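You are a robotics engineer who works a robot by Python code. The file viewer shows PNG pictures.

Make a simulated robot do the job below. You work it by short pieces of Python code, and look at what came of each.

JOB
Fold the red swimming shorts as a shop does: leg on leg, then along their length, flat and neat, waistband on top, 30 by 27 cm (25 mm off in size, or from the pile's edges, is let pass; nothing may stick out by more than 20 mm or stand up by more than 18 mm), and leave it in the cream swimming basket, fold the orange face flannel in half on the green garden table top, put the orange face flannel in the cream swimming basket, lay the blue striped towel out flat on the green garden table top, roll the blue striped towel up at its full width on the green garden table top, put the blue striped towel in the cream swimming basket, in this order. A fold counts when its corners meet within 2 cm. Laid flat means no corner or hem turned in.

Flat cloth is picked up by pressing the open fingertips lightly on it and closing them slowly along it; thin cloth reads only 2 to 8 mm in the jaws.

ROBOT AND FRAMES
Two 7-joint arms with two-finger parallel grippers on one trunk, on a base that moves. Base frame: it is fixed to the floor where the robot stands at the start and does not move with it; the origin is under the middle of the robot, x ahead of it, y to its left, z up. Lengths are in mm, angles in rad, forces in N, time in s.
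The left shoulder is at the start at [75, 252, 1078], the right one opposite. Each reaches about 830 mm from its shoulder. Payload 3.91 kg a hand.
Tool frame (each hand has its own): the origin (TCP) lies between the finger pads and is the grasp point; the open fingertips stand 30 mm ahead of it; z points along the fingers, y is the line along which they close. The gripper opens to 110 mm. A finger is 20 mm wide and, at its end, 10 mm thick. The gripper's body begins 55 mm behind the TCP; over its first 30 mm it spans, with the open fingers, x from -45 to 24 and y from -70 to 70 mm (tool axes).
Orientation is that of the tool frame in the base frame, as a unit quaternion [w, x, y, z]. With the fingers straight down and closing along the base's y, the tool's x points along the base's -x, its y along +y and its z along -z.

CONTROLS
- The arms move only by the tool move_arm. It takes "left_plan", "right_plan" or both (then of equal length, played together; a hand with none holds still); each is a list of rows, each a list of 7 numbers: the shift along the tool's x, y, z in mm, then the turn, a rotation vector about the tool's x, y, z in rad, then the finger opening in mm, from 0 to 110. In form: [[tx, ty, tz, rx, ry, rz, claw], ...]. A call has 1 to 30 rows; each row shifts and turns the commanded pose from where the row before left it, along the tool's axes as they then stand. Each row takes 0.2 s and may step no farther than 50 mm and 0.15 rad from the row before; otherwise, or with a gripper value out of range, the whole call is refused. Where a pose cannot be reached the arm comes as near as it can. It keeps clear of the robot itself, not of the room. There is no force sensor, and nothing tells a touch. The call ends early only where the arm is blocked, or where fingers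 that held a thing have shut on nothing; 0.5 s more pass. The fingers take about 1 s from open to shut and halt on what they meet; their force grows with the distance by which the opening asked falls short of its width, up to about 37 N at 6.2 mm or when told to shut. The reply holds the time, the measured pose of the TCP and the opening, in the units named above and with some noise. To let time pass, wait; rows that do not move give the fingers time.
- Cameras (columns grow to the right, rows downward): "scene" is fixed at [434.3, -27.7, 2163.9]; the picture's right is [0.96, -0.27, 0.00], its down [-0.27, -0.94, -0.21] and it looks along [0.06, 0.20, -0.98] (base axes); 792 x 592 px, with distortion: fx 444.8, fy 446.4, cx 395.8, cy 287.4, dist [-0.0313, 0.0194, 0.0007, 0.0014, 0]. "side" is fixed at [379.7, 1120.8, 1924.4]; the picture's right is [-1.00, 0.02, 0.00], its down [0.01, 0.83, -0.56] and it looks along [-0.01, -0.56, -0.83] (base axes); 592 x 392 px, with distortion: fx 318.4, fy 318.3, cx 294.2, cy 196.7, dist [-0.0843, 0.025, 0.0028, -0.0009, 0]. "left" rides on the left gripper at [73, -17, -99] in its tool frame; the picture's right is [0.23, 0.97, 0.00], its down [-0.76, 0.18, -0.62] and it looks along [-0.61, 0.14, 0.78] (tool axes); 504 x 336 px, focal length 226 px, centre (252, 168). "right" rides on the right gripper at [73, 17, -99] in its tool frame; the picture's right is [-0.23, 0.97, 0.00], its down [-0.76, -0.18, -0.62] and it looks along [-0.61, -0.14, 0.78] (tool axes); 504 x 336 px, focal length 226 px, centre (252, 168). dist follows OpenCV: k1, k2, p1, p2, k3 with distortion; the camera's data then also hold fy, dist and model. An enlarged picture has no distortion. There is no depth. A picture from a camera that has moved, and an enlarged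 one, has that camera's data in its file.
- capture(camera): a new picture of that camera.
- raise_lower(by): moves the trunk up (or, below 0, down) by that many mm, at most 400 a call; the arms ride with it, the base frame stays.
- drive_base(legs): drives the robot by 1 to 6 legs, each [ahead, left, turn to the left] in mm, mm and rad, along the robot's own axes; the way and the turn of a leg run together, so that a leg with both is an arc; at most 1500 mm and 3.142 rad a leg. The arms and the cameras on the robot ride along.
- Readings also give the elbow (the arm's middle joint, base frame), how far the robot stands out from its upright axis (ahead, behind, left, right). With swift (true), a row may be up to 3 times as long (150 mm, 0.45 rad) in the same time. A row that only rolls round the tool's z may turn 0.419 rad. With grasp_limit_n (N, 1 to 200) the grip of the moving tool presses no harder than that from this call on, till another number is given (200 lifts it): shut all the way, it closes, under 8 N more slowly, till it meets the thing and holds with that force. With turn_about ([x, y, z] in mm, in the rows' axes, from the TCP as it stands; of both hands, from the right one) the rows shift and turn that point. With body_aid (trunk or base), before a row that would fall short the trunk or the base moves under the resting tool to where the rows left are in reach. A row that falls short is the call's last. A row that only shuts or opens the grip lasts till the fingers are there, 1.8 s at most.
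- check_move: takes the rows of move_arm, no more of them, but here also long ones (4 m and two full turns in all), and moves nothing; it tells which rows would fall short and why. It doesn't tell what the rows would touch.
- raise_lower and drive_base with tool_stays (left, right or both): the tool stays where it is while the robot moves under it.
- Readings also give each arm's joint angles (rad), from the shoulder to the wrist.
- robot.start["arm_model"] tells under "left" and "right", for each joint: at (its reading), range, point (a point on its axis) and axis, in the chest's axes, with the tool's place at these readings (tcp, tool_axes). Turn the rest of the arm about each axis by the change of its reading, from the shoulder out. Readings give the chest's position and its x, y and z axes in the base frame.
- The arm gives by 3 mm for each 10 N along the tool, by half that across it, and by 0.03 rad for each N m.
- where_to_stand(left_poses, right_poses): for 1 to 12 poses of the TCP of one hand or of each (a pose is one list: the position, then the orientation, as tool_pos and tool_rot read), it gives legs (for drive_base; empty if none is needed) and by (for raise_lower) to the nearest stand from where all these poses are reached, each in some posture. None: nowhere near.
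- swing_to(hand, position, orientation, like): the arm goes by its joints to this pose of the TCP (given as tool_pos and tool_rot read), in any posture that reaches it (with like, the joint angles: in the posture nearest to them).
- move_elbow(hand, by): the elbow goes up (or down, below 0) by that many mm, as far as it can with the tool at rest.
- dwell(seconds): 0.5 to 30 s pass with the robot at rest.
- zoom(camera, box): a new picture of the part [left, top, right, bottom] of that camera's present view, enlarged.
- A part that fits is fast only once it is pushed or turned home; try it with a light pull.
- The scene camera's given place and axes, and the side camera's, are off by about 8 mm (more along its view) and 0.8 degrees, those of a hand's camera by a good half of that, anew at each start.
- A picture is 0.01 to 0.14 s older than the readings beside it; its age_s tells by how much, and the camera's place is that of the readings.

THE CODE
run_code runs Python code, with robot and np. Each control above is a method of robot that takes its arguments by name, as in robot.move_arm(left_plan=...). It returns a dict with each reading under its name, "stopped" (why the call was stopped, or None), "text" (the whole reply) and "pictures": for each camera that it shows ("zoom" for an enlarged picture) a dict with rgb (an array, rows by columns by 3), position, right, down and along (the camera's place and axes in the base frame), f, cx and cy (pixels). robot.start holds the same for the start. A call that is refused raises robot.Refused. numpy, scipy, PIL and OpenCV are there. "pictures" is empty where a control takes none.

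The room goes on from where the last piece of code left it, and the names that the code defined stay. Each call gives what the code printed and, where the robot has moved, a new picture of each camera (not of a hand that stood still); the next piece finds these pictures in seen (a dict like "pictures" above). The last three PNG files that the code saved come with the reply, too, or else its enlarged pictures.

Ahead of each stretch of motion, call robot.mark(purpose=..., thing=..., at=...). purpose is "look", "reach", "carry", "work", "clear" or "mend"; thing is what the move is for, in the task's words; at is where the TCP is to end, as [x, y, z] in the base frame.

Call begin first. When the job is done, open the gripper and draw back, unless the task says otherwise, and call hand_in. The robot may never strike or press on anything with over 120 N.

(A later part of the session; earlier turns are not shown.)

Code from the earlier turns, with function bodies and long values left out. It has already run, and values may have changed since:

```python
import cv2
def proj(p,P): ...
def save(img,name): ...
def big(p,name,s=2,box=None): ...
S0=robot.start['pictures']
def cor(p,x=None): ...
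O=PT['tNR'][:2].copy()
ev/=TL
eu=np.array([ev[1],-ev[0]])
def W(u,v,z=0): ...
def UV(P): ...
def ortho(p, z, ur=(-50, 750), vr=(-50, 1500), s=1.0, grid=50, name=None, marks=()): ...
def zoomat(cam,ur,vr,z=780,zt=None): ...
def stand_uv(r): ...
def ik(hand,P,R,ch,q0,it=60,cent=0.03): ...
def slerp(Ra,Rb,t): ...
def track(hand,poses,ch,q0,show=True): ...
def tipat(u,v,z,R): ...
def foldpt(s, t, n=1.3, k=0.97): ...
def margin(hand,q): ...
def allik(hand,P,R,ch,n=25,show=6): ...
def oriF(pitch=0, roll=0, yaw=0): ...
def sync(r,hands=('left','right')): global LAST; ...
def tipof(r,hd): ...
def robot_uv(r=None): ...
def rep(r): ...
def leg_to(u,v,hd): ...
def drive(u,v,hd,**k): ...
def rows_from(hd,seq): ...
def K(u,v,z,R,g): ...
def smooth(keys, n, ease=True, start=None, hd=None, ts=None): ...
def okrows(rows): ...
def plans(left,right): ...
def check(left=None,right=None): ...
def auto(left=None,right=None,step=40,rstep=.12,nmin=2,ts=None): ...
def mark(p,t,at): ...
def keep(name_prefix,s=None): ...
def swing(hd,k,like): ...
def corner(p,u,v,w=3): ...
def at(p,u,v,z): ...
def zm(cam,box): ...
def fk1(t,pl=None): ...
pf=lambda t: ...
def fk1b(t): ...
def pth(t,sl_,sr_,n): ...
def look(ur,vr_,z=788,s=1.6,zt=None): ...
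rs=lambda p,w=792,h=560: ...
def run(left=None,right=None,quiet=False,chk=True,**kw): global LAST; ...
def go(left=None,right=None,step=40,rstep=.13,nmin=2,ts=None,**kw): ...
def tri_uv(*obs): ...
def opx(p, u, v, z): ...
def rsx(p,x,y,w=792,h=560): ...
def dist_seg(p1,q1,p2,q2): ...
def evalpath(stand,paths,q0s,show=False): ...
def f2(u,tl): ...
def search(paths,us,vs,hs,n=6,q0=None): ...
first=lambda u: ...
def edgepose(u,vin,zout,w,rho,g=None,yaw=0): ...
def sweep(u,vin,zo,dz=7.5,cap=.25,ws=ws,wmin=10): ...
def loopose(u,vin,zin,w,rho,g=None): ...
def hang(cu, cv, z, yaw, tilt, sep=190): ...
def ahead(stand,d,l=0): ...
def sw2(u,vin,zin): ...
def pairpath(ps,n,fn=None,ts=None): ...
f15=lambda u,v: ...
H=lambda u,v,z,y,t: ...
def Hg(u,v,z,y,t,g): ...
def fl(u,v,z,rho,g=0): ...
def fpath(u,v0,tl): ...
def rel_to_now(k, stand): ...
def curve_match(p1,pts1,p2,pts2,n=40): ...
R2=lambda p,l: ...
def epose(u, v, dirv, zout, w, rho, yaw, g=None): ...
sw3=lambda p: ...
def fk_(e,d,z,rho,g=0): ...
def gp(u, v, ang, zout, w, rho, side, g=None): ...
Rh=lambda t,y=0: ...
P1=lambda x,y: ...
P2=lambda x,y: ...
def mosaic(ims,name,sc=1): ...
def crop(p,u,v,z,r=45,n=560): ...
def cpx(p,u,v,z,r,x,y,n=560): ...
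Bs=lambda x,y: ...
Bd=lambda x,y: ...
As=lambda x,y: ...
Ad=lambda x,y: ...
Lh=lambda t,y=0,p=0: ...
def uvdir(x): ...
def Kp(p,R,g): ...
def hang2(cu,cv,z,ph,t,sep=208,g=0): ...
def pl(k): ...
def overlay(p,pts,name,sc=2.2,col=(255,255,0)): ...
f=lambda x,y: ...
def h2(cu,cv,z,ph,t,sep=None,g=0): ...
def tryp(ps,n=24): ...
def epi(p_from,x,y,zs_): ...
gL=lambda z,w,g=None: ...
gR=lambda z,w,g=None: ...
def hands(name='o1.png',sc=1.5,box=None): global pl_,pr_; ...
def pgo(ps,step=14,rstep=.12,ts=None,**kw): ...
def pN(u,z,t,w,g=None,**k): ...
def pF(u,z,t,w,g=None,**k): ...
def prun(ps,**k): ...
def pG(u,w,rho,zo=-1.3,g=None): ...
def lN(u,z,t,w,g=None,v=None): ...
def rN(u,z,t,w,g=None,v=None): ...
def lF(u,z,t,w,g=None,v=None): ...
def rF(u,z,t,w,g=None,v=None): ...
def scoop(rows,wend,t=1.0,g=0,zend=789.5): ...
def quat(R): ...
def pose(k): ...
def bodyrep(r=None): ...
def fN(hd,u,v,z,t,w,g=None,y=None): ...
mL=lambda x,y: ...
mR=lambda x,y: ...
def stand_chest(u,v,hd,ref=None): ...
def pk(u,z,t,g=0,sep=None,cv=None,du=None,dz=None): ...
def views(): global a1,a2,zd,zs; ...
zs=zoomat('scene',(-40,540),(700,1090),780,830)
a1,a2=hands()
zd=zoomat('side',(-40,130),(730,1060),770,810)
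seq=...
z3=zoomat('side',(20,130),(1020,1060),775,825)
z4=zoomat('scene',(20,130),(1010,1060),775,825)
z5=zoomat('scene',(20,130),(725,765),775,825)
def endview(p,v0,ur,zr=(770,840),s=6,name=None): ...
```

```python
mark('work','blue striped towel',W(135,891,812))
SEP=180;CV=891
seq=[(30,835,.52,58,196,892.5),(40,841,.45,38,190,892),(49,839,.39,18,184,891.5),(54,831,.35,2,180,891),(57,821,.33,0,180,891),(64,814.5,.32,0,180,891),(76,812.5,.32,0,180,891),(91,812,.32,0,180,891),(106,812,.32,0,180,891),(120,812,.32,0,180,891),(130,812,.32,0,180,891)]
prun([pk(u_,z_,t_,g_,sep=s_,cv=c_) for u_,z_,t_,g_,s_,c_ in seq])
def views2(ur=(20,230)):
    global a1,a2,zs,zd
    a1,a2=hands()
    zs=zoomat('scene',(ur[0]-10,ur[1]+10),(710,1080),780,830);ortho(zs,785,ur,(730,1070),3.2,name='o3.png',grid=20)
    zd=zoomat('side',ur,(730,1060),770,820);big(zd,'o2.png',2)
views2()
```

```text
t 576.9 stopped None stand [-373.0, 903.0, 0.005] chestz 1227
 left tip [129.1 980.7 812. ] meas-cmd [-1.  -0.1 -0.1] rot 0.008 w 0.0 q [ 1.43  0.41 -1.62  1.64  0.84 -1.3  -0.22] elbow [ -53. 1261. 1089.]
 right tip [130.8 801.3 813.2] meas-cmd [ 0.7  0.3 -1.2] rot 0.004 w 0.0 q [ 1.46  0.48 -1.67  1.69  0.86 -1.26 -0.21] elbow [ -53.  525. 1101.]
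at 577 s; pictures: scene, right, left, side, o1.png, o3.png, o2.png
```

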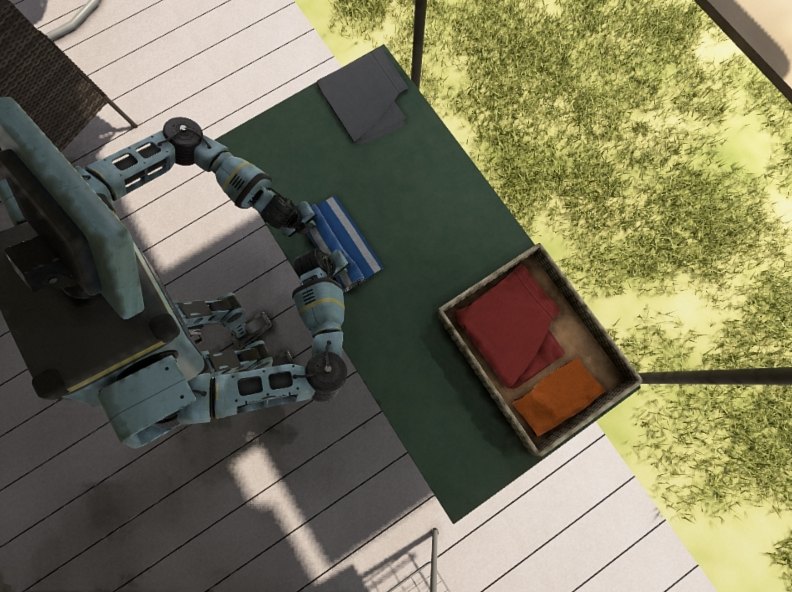

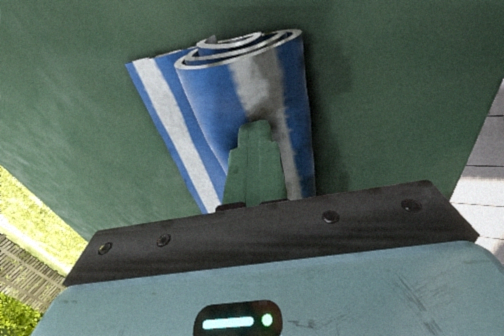

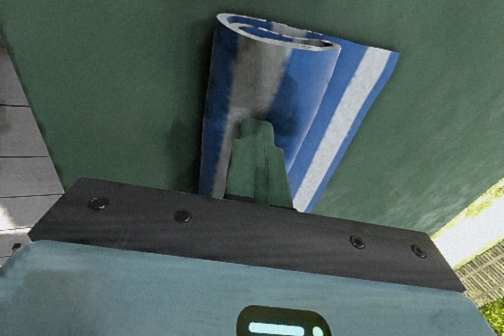

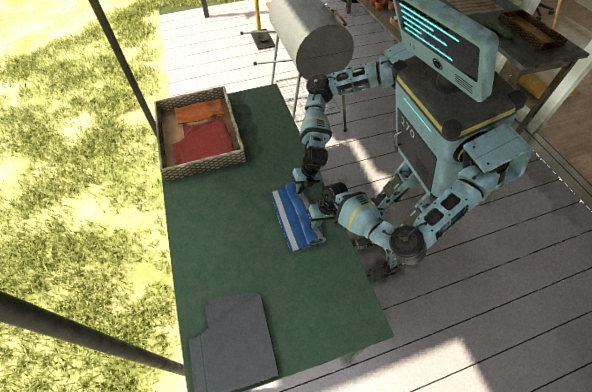

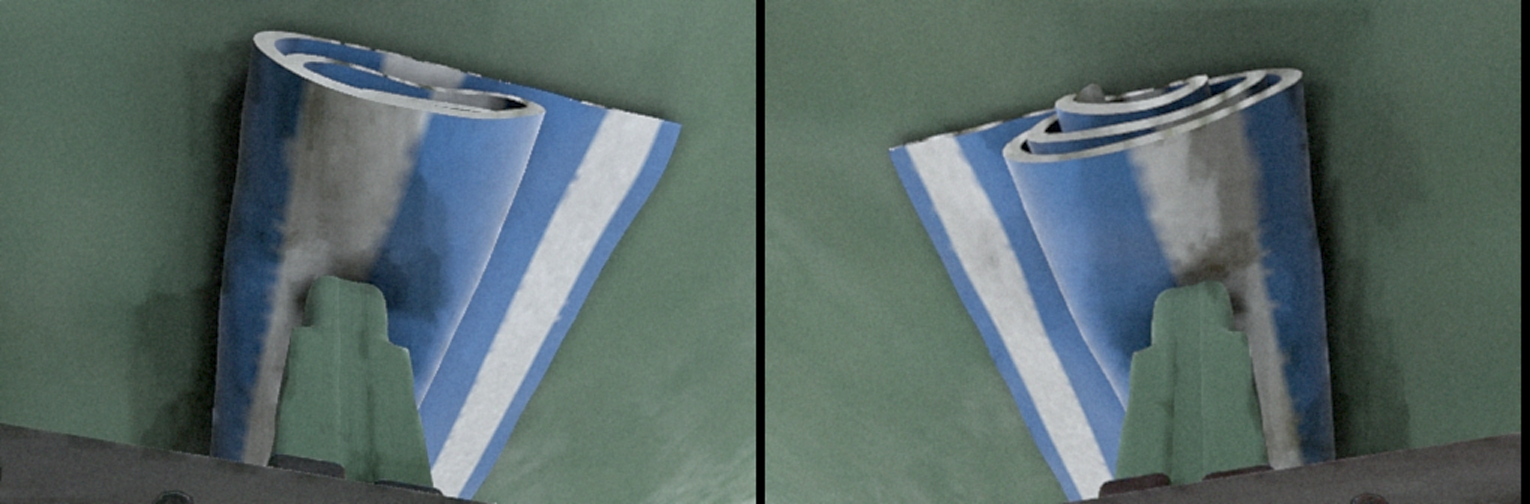

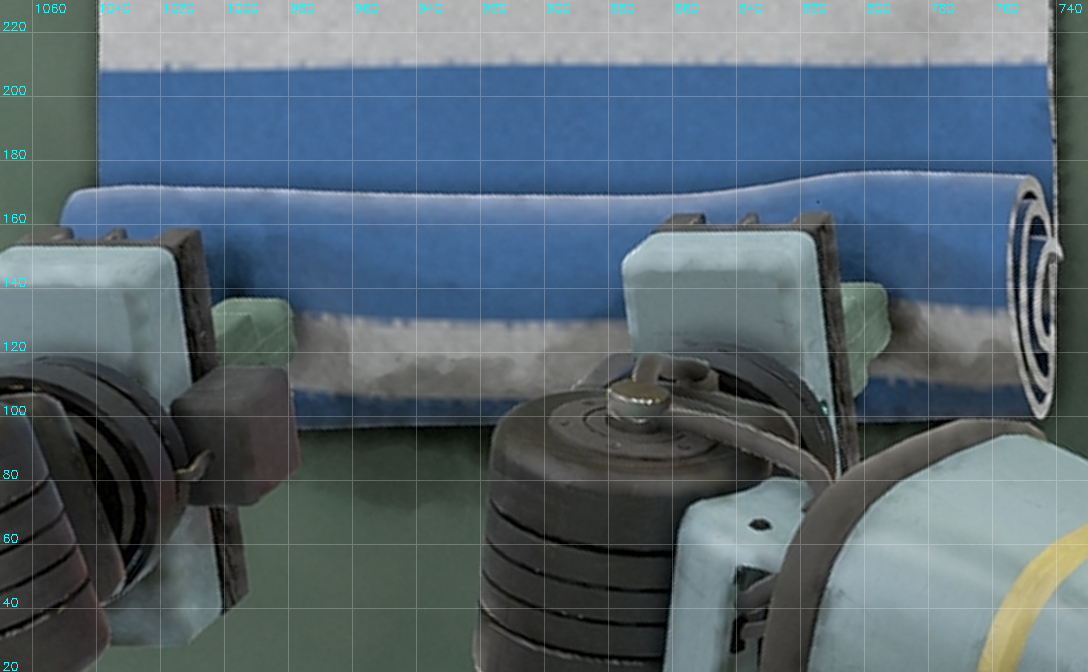

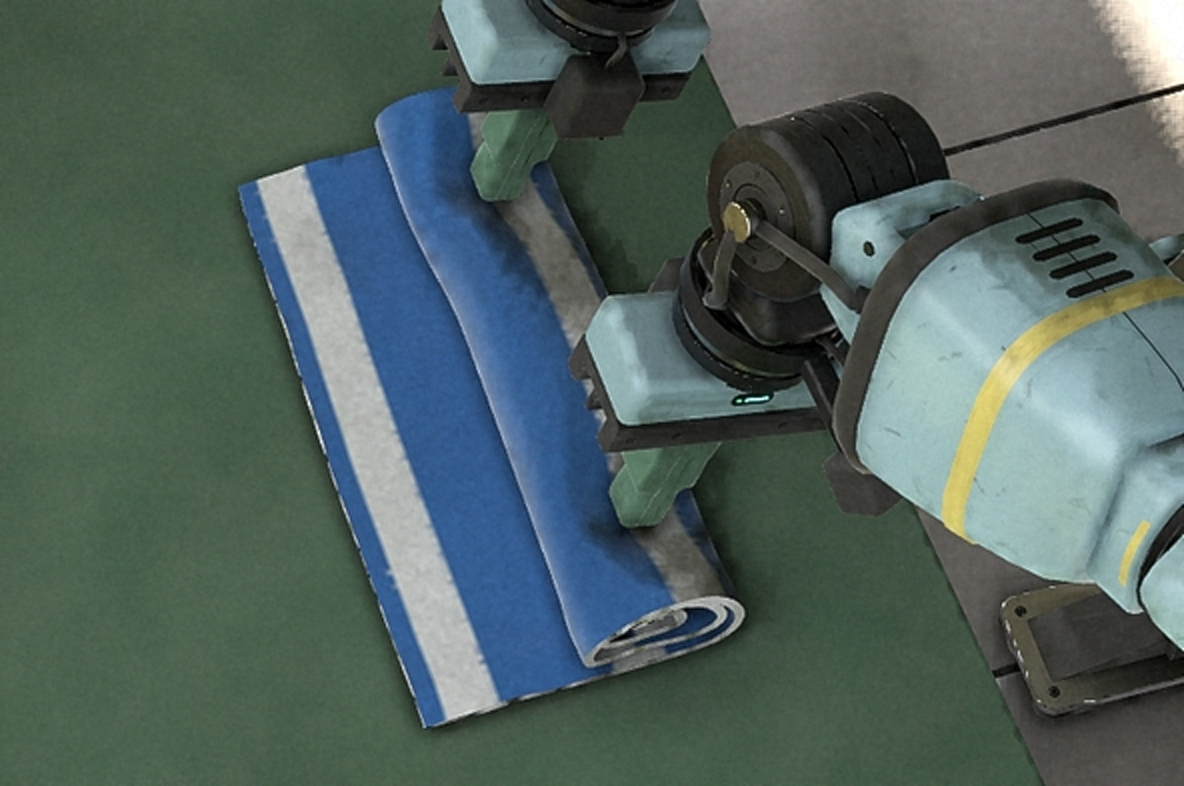

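```python
mark('mend','blue striped towel',W(100,891,797))
seq=[(129,821,.29,0,182),(127,833,.24,14,186),(125,839,.19,32,191),(124,837,.15,50,195),(124,827,.13,60,196),(124,814,.12,62,196),(124,803,.12,62,196),(124,797.5,.12,62,196)]
prun([pF(u_,z_,t_,w_,sep=s_) for u_,z_,t_,w_,s_ in seq])
SEP=196
views2((20,260))
```

```text
t 579.1 stopped None stand [-373.0, 903.0, 0.005] chestz 1227
 left tip [ 93.9 988.1 796.4] meas-cmd [ 0.2 -0.8  2.5] rot 0.016 w 63.0 q [ 1.39  0.42 -1.6   1.62  1.01 -1.35 -0.3 ] elbow [ -58. 1263. 1082.]
 right tip [ 94.2 793.2 797.4] meas-cmd [0.7 0.3 1.2] rot 0.010 w 62.6 q [ 1.44  0.49 -1.66  1.66  1.05 -1.3  -0.3 ] elbow [ -56.  522. 1098.]
at 579 s; pictures: scene, right, left, side, o1.png, o3.png, o2.png
```

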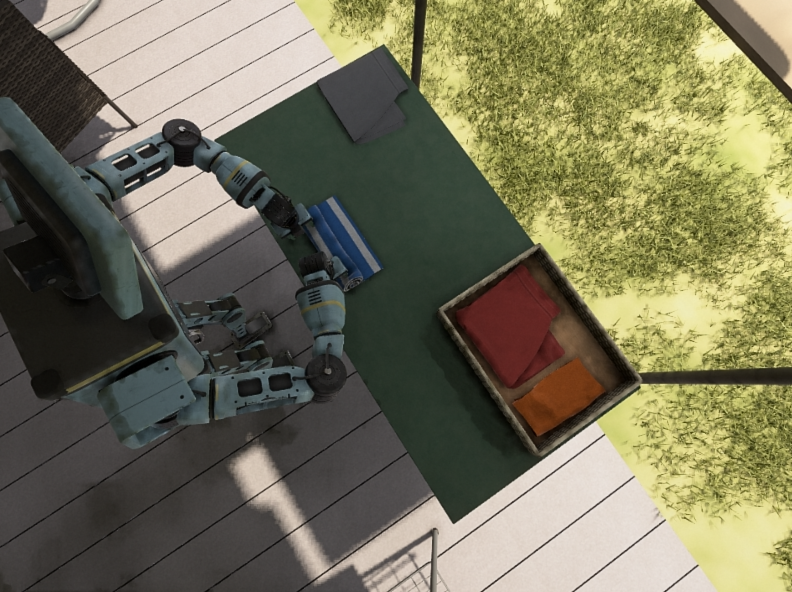

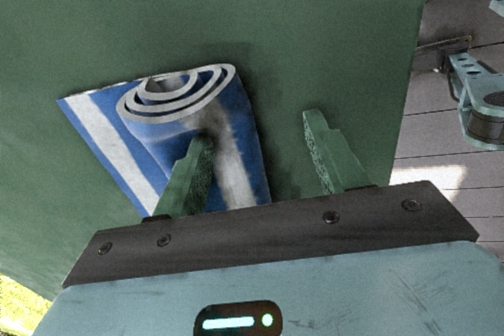

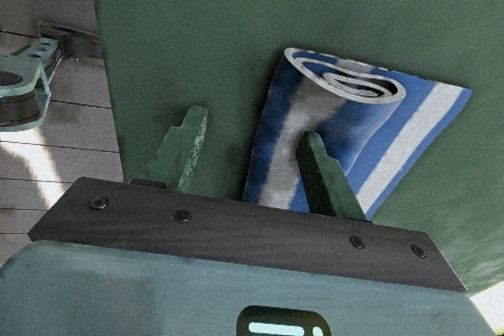

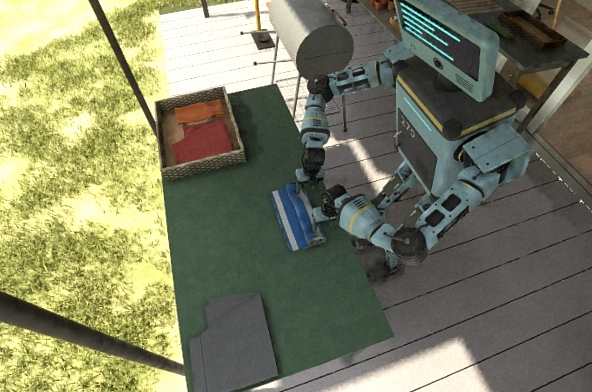

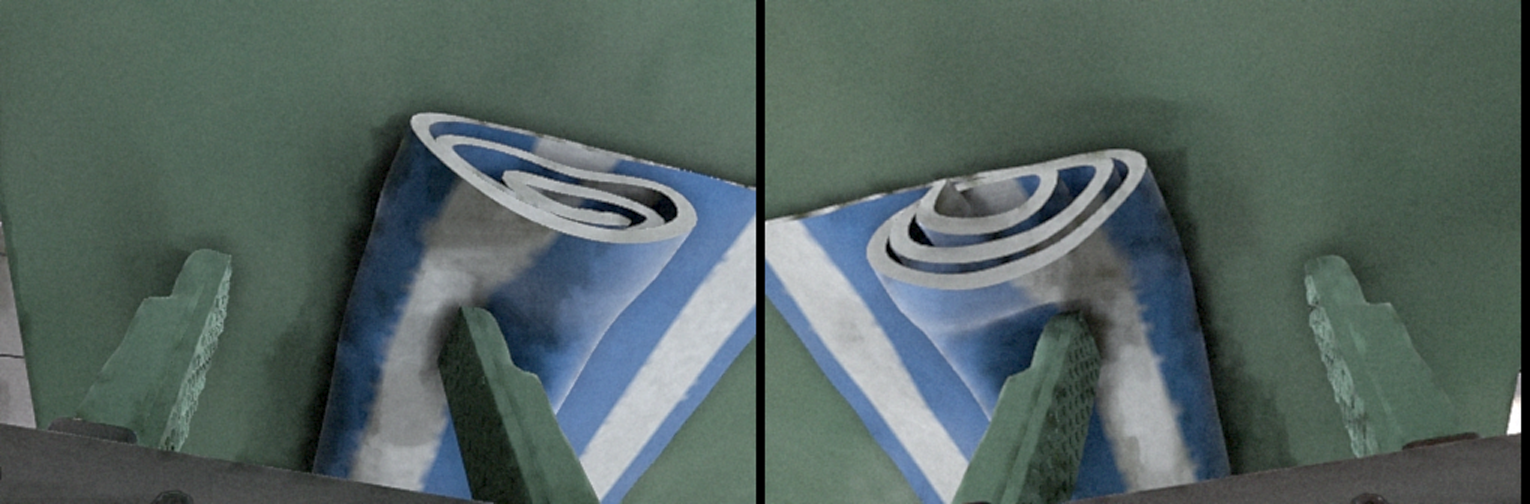

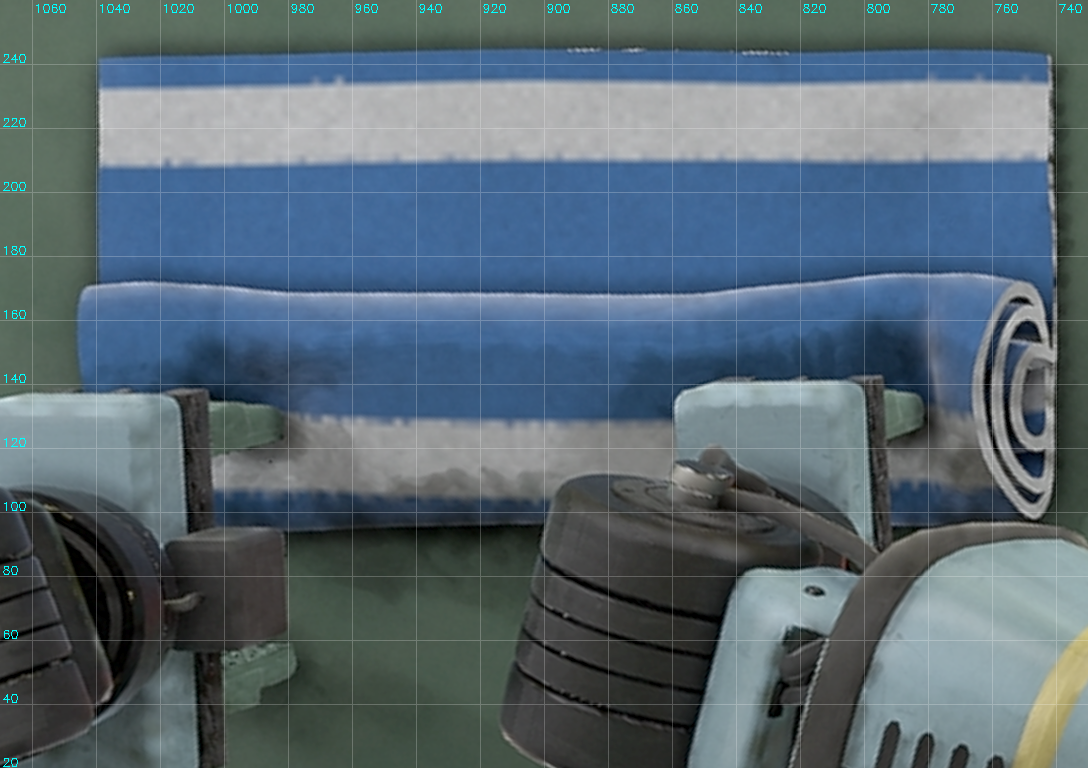

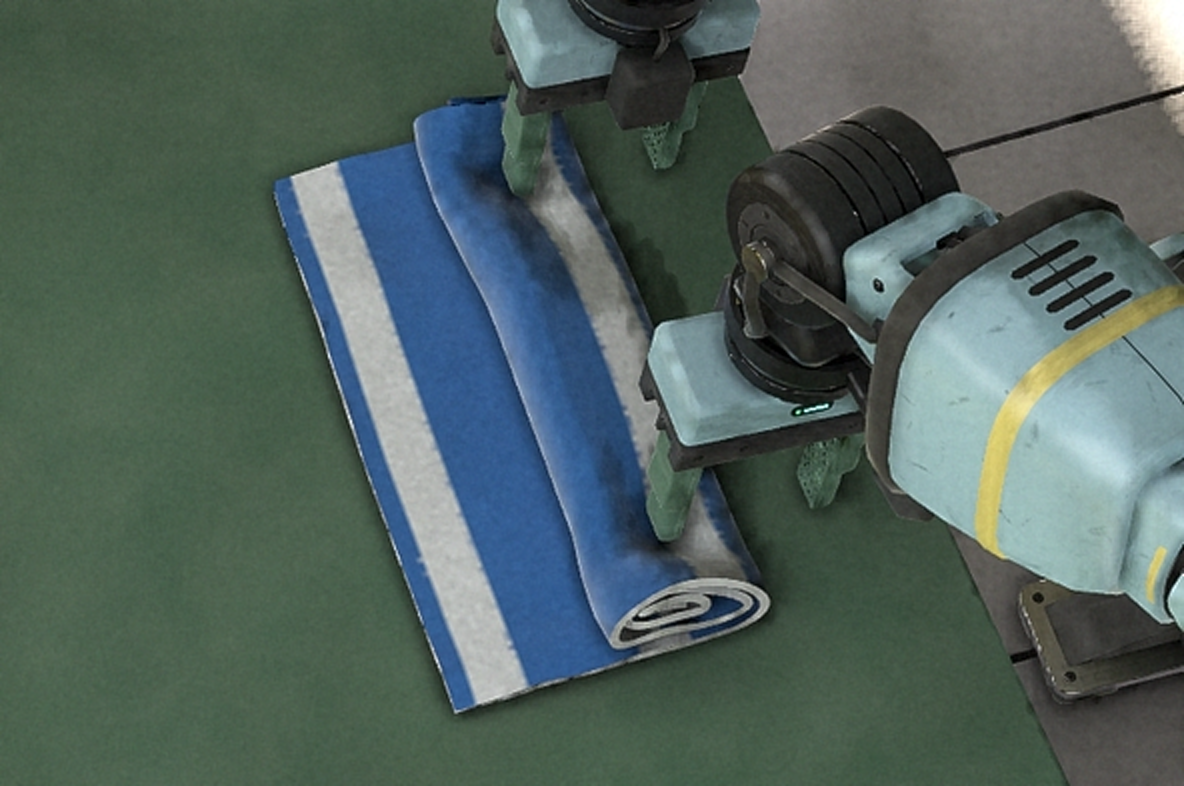

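```python
mark('work','blue striped towel',W(1,891,797))
prun([pF(*x) for x in [(117,798.3,.12,62),(102,798.5,.12,62),(84,798.5,.12,62),(66,798.5,.13,62),(52,798.5,.19,61),(41,798.5,.3,56),(31,798.5,.42,51),(22,798.5,.54,46),(15,798.5,.66,42),(9.5,798.5,.77,39),(6,798.5,.86,36),(5,799,.91,31),(4.5,800,.94,24),(4.5,801,.95,18),(4.5,802,.95,14,0),(4.5,802,.95,14,0)]])
views()
```

```text
t 582.5 stopped None stand [-373.0, 903.0, 0.005] chestz 1228
 left tip [-6.000e-01  9.888e+02  7.959e+02] meas-cmd [-1.1 -0.1 -0.4] rot 0.003 w 0.0 q [ 1.17  0.45 -2.    2.08 -0.24 -1.68  0.37] elbow [-108. 1275. 1016.]
 right tip [  1.3 792.6 797.4] meas-cmd [ 0.8 -0.4 -1.3] rot 0.004 w 3.8 q [ 1.18  0.52 -2.02  2.12 -0.26 -1.66  0.39] elbow [-108.  509. 1025.]
at 583 s; pictures: scene, right, left, side, o1.png, o3.png, o2.png
```

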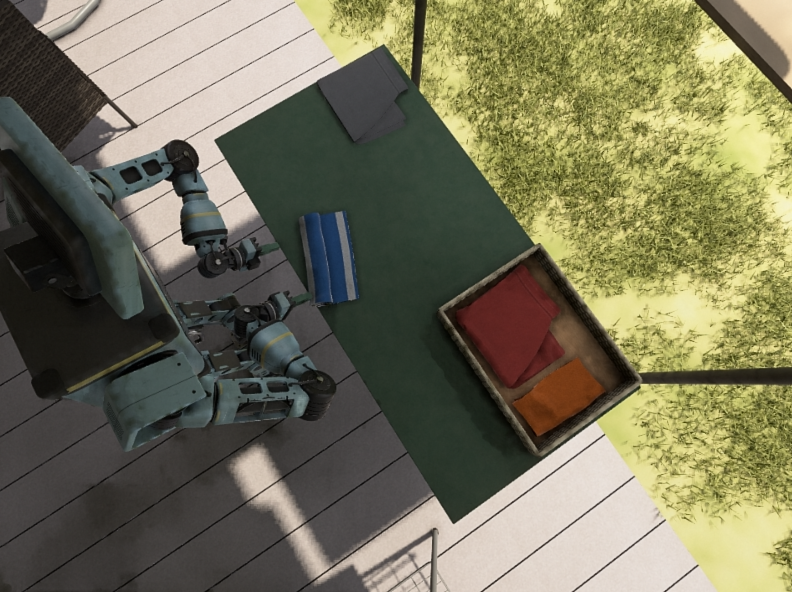

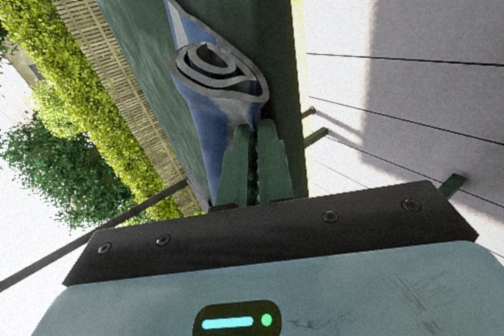

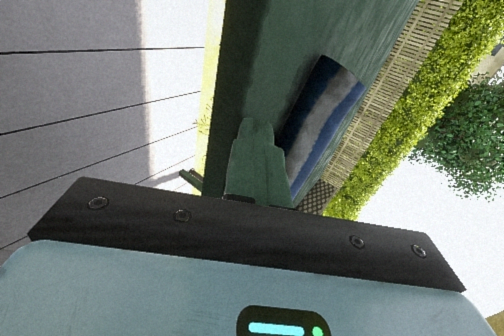

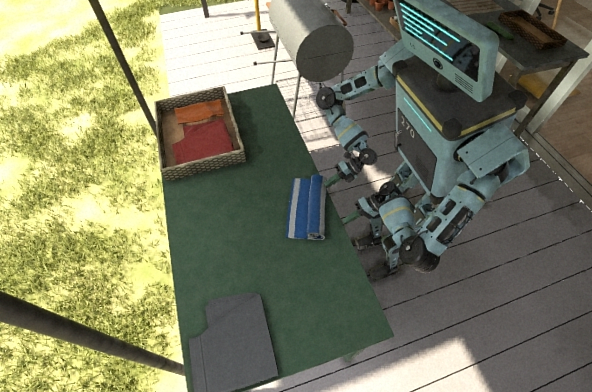

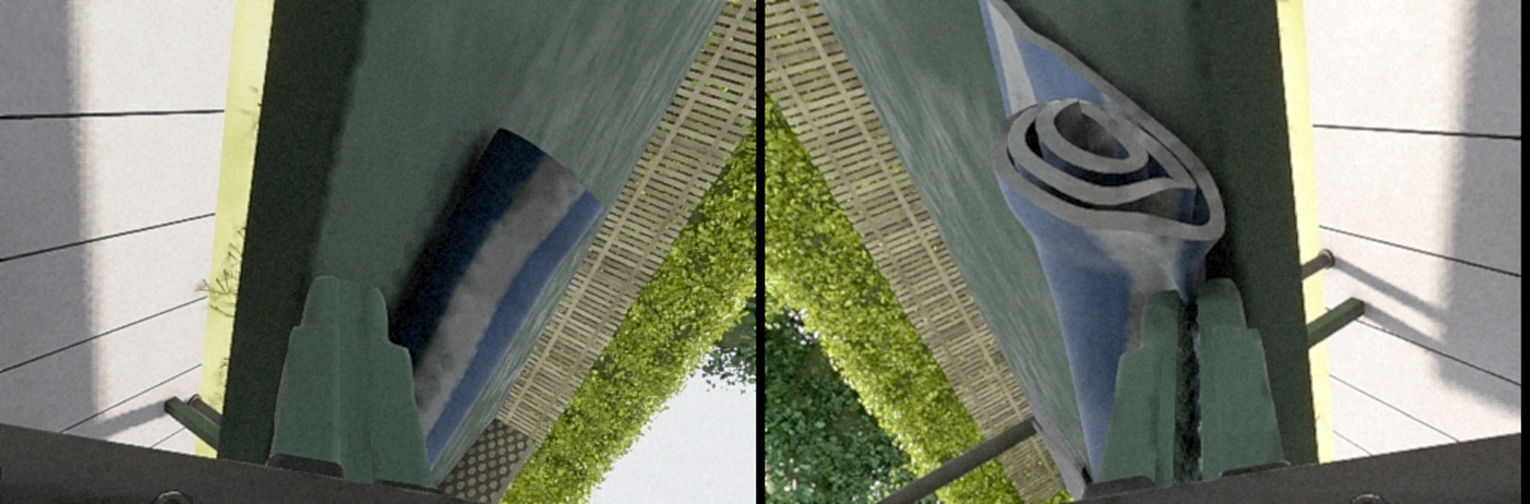

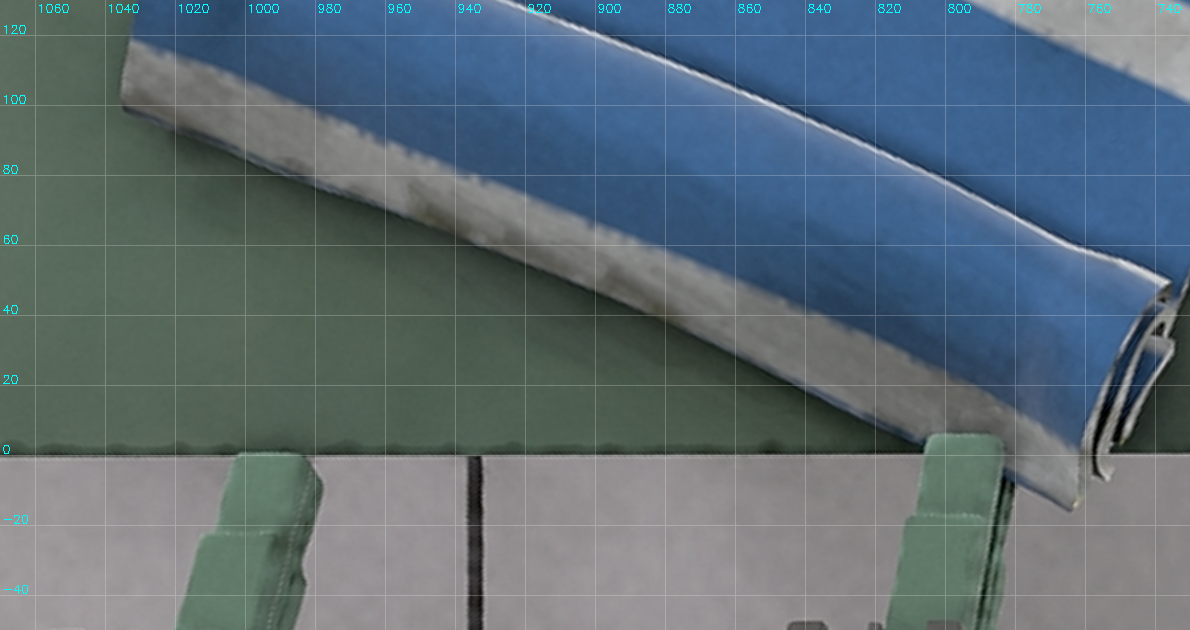

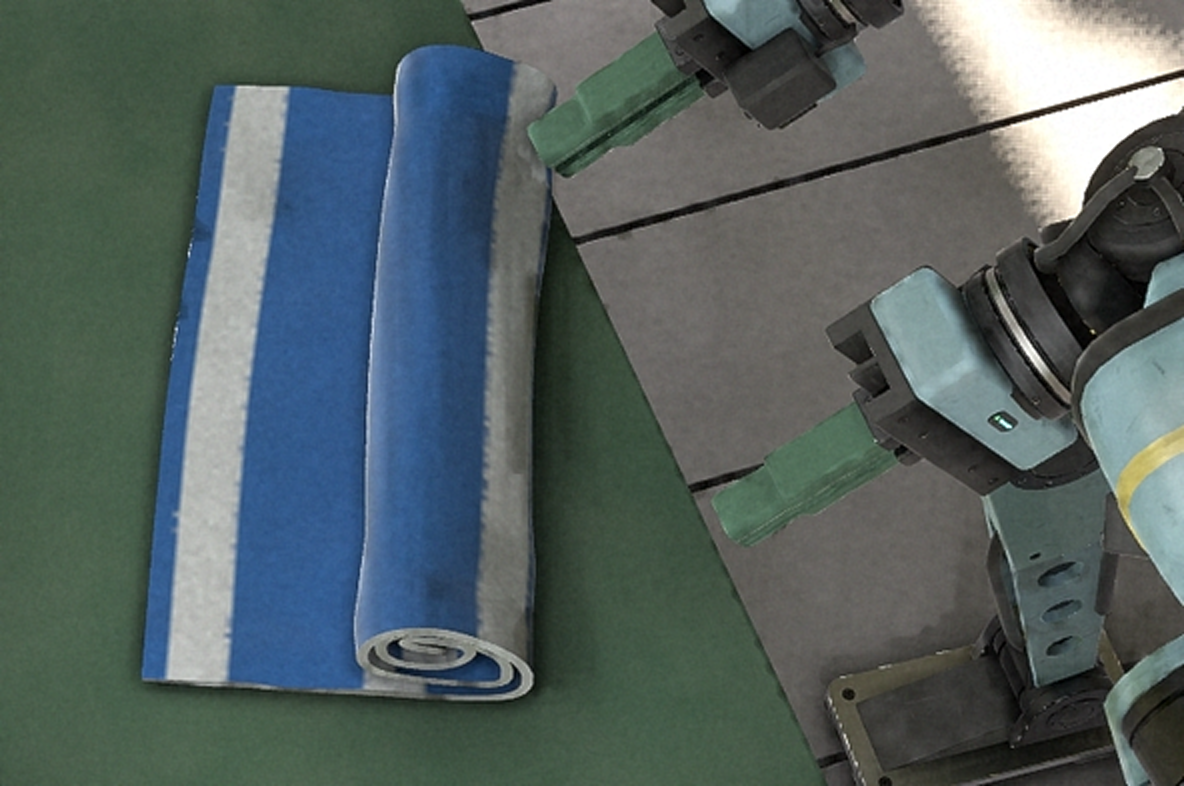

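```python
mark('mend','blue striped towel',W(28,993,803))
rowsL=[lF(u_,z_,t_,w_,v=v_) for u_,z_,t_,w_,v_ in [(8,812,.85,8,988),(22,828,.72,20,985),(42,840,.58,32,981),(65,846,.44,44,977),(86,846,.3,54,973),(101,841,.2,60,971.5),(106.7,830,.15,62,971.4),(106.7,818,.15,62,971.4),(105,810,.15,62,972.4),
   (97,809,.15,62,977),(85,809,.15,62,983),(71,809,.16,62,988.6),(58,809,.19,64,993)]]
run(rowsL,None)
views2((-30,200))
```

```text
t 585.6 stopped None stand [-373.0, 903.0, 0.005] chestz 1226
 left tip [ 25.3 993.1 802.8] meas-cmd [-1.4  0.2 -0.2] rot 0.006 w 62.6 q [ 1.34  0.51 -1.63  1.93  0.85 -1.43 -0.08] elbow [ -76. 1292. 1071.]
 right tip [  1.3 792.6 797.3] meas-cmd [ 0.8 -0.4 -1.4] rot 0.004 w 3.8 q [ 1.19  0.52 -2.02  2.12 -0.26 -1.66  0.38] elbow [-108.  509. 1024.]
at 586 s; pictures: scene, left, side, o1.png, o3.png, o2.png
```

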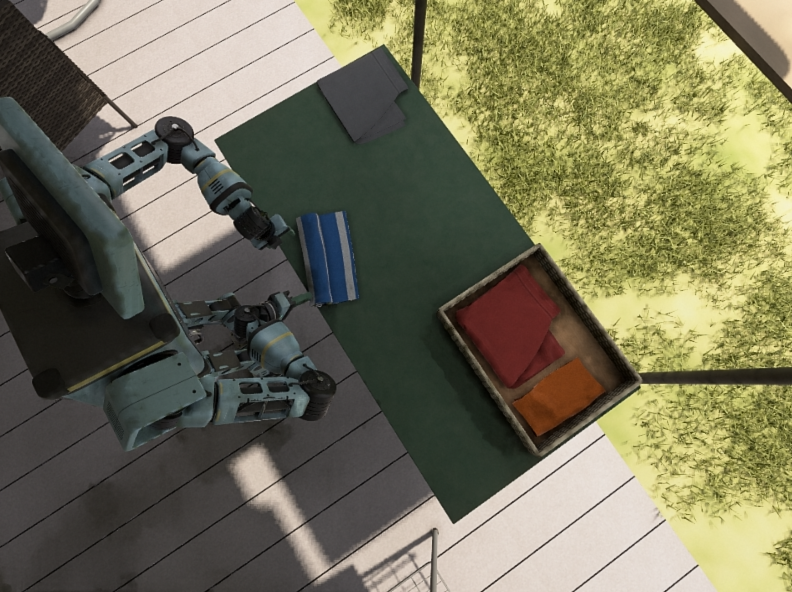

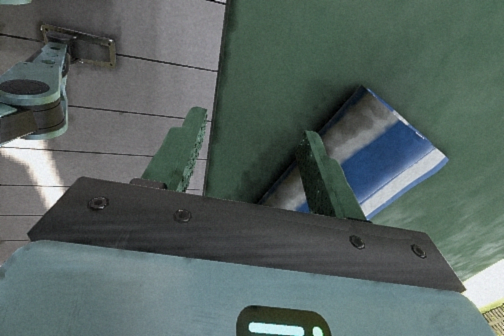

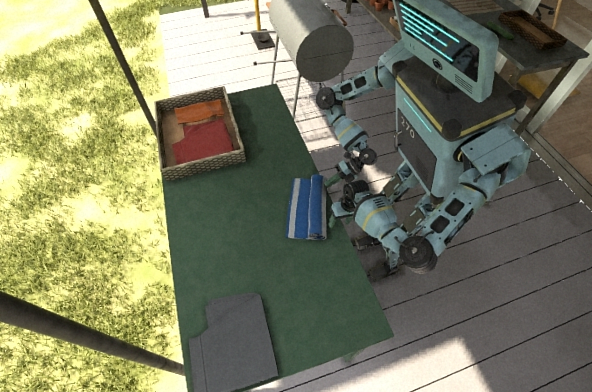

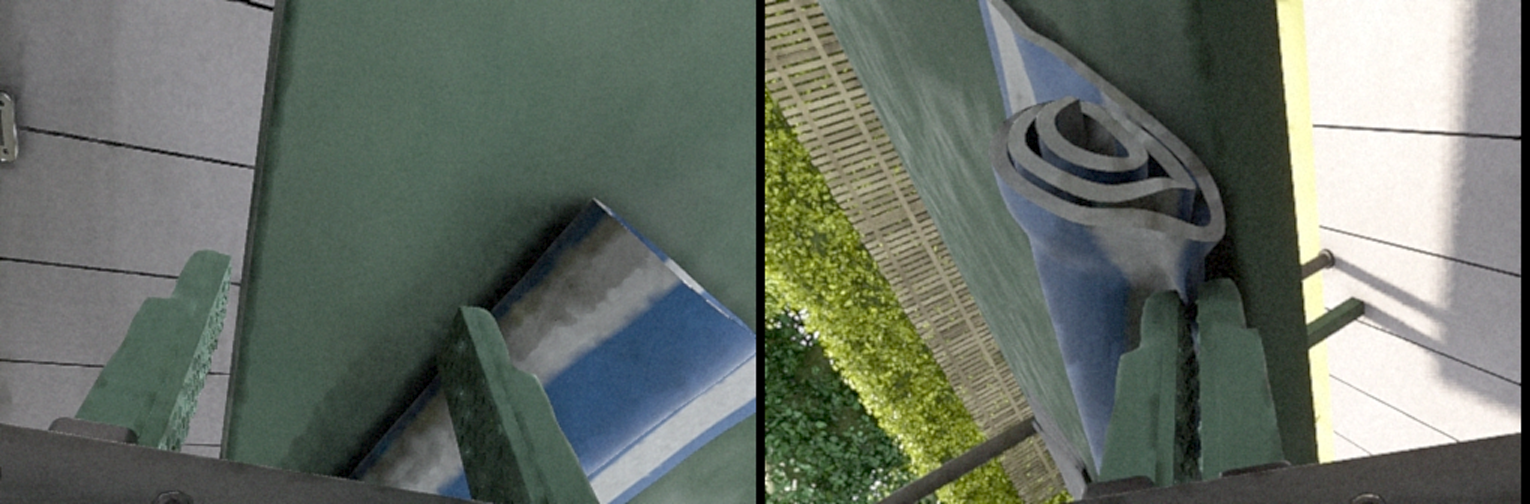

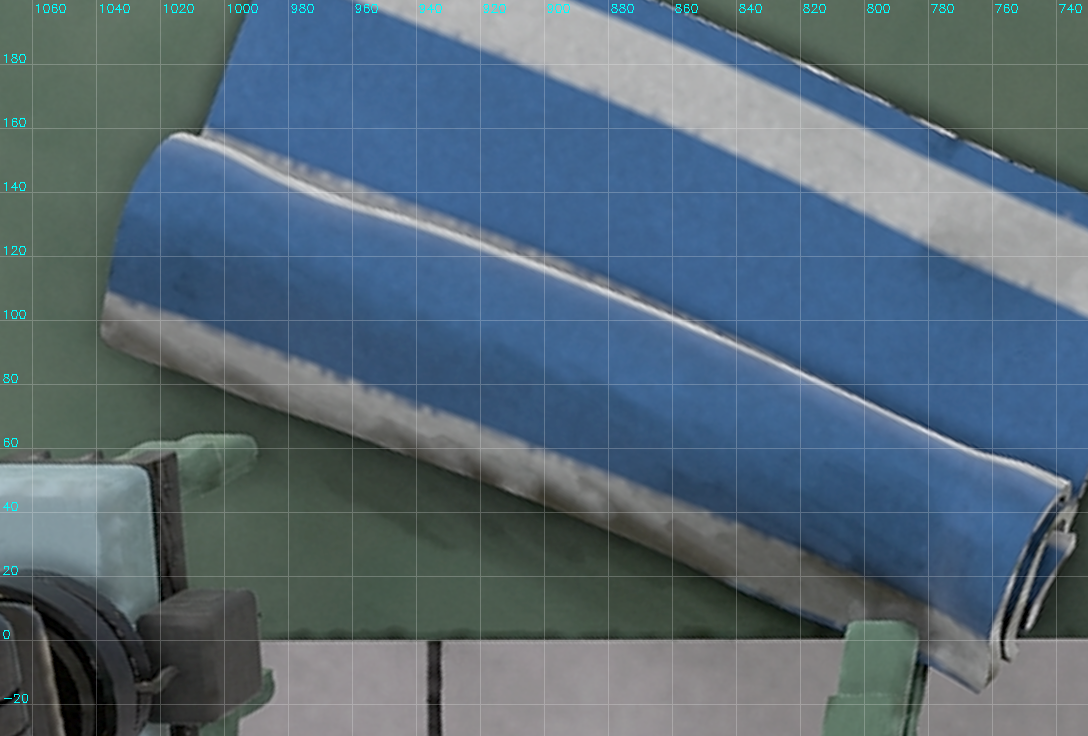

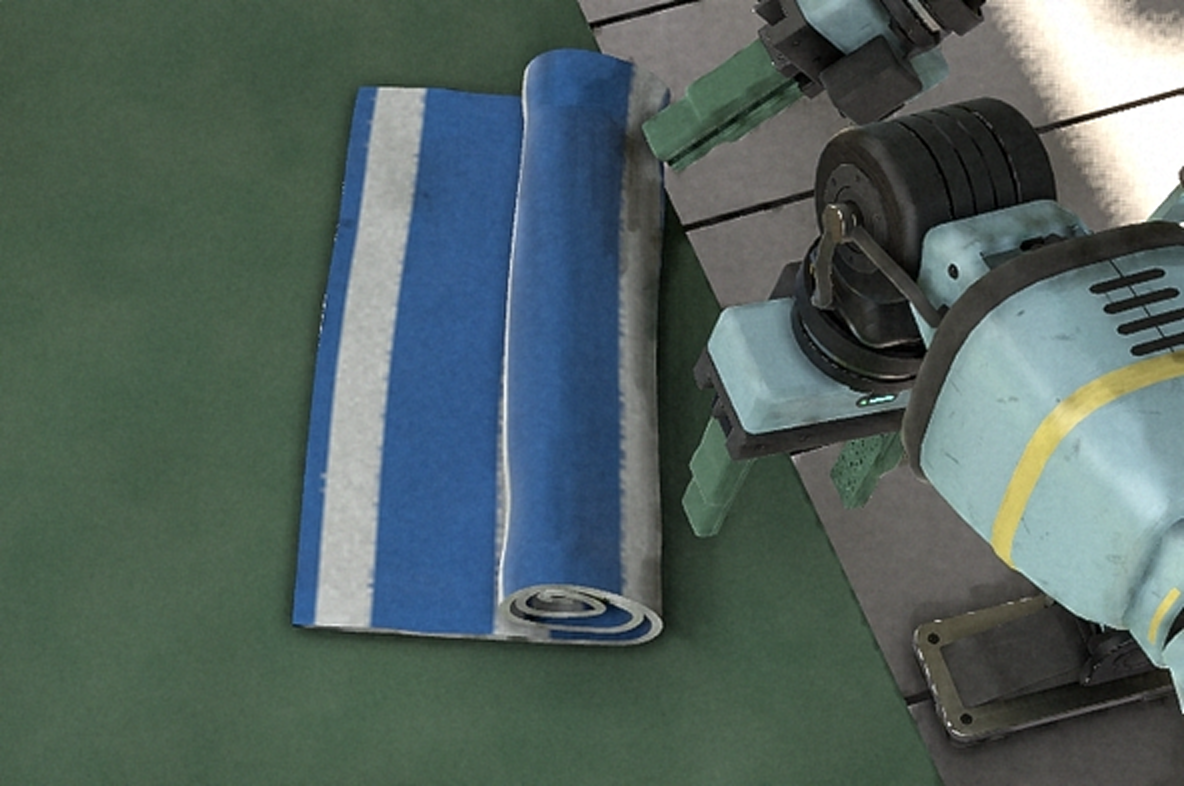

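```python
mark('mend','blue striped towel',W(34,998,793))
seq=[(30,992,822,72,.15,-.05),(42,989,839,82,.1,-.14),(63,984,845,92,.05,-.23),(86,977,843,98,.02,-.31),(102,972,833,100,0,-.36),(107,970,815,98,0,-.38),(107.5,969.8,799,90,0,-.38),(107.5,969.8,792.5,76,0,-.38),(107,970,792.5,60,0,-.38),(105,971,792.5,48,0,-.37)]
piv=np.array([-1.5,792.6])
for th in (19,15,10.5,6,2.5,0.5):
    t_=np.radians(th);p_=piv+205*np.array([np.sin(t_),np.cos(t_)])+34*np.array([np.cos(t_),-np.sin(t_)])
    seq.append((p_[0],p_[1],792.5,46,0,-t_))
print(np.round(seq,2))
run([K(u_,v_,z_,Lh(t_,y_),w_) for u_,v_,z_,w_,t_,y_ in seq],None)
views2((-40,190))
```

```text
[[ 3.0000e+01  9.9200e+02  8.2200e+02  7.2000e+01  1.5000e-01 -5.0000e-02]
 [ 4.2000e+01  9.8900e+02  8.3900e+02  8.2000e+01  1.0000e-01 -1.4000e-01]
 [ 6.3000e+01  9.8400e+02  8.4500e+02  9.2000e+01  5.0000e-02 -2.3000e-01]
 [ 8.6000e+01  9.7700e+02  8.4300e+02  9.8000e+01  2.0000e-02 -3.1000e-01]
 [ 1.0200e+02  9.7200e+02  8.3300e+02  1.0000e+02  0.0000e+00 -3.6000e-01]
 [ 1.0700e+02  9.7000e+02  8.1500e+02  9.8000e+01  0.0000e+00 -3.8000e-01]
 [ 1.0750e+02  9.6980e+02  7.9900e+02  9.0000e+01  0.0000e+00 -3.8000e-01]
 [ 1.0750e+02  9.6980e+02  7.9250e+02  7.6000e+01  0.0000e+00 -3.8000e-01]
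 [ 1.0700e+02  9.7000e+02  7.9250e+02  6.0000e+01  0.0000e+00 -3.8000e-01]
 [ 1.0500e+02  9.7100e+02  7.9250e+02  4.8000e+01  0.0000e+00 -3.7000e-01]
 [ 9.7390e+01  9.7536e+02  7.9250e+02  4.6000e+01  0.0000e+00 -3.3000e-01]
 [ 8.4400e+01  9.8181e+02  7.9250e+02  4.6000e+01  0.0000e+00 -2.6000e-01]
 [ 6.9290e+01  9.8797e+02  7.9250e+02  4.6000e+01  0.0000e+00 -1.8000e-01]
 [ 5.3740e+01  9.9292e+02  7.9250e+02  4.6000e+01  0.0000e+00 -1.0000e-01]
 [ 4.1410e+01  9.9592e+02  7.9250e+02  4.6000e+01  0.0000e+00 -4.0000e-02]
 [ 3.4290e+01  9.9730e+02  7.9250e+02  4.6000e+01  0.0000e+00 -1.0000e-02]]
t 590.1 stopped None stand [-373.0, 903.0, 0.005] chestz 1227
 left tip [ 33.6 997.  792.2] meas-cmd [-0.7 -0.3 -0.3] rot 0.005 w 44.1 q [ 1.36  0.47 -1.6   1.75  1.09 -1.4  -0.26] elbow [ -68. 1281. 1076.]
 right tip [  1.3 792.6 797.1] meas-cmd [ 0.8 -0.4 -1.6] rot 0.004 w 3.8 q [ 1.18  0.52 -2.02  2.12 -0.26 -1.66  0.39] elbow [-109.  509. 1025.]
at 590 s; pictures: scene, left, side, o1.png, o3.png, o2.png
```

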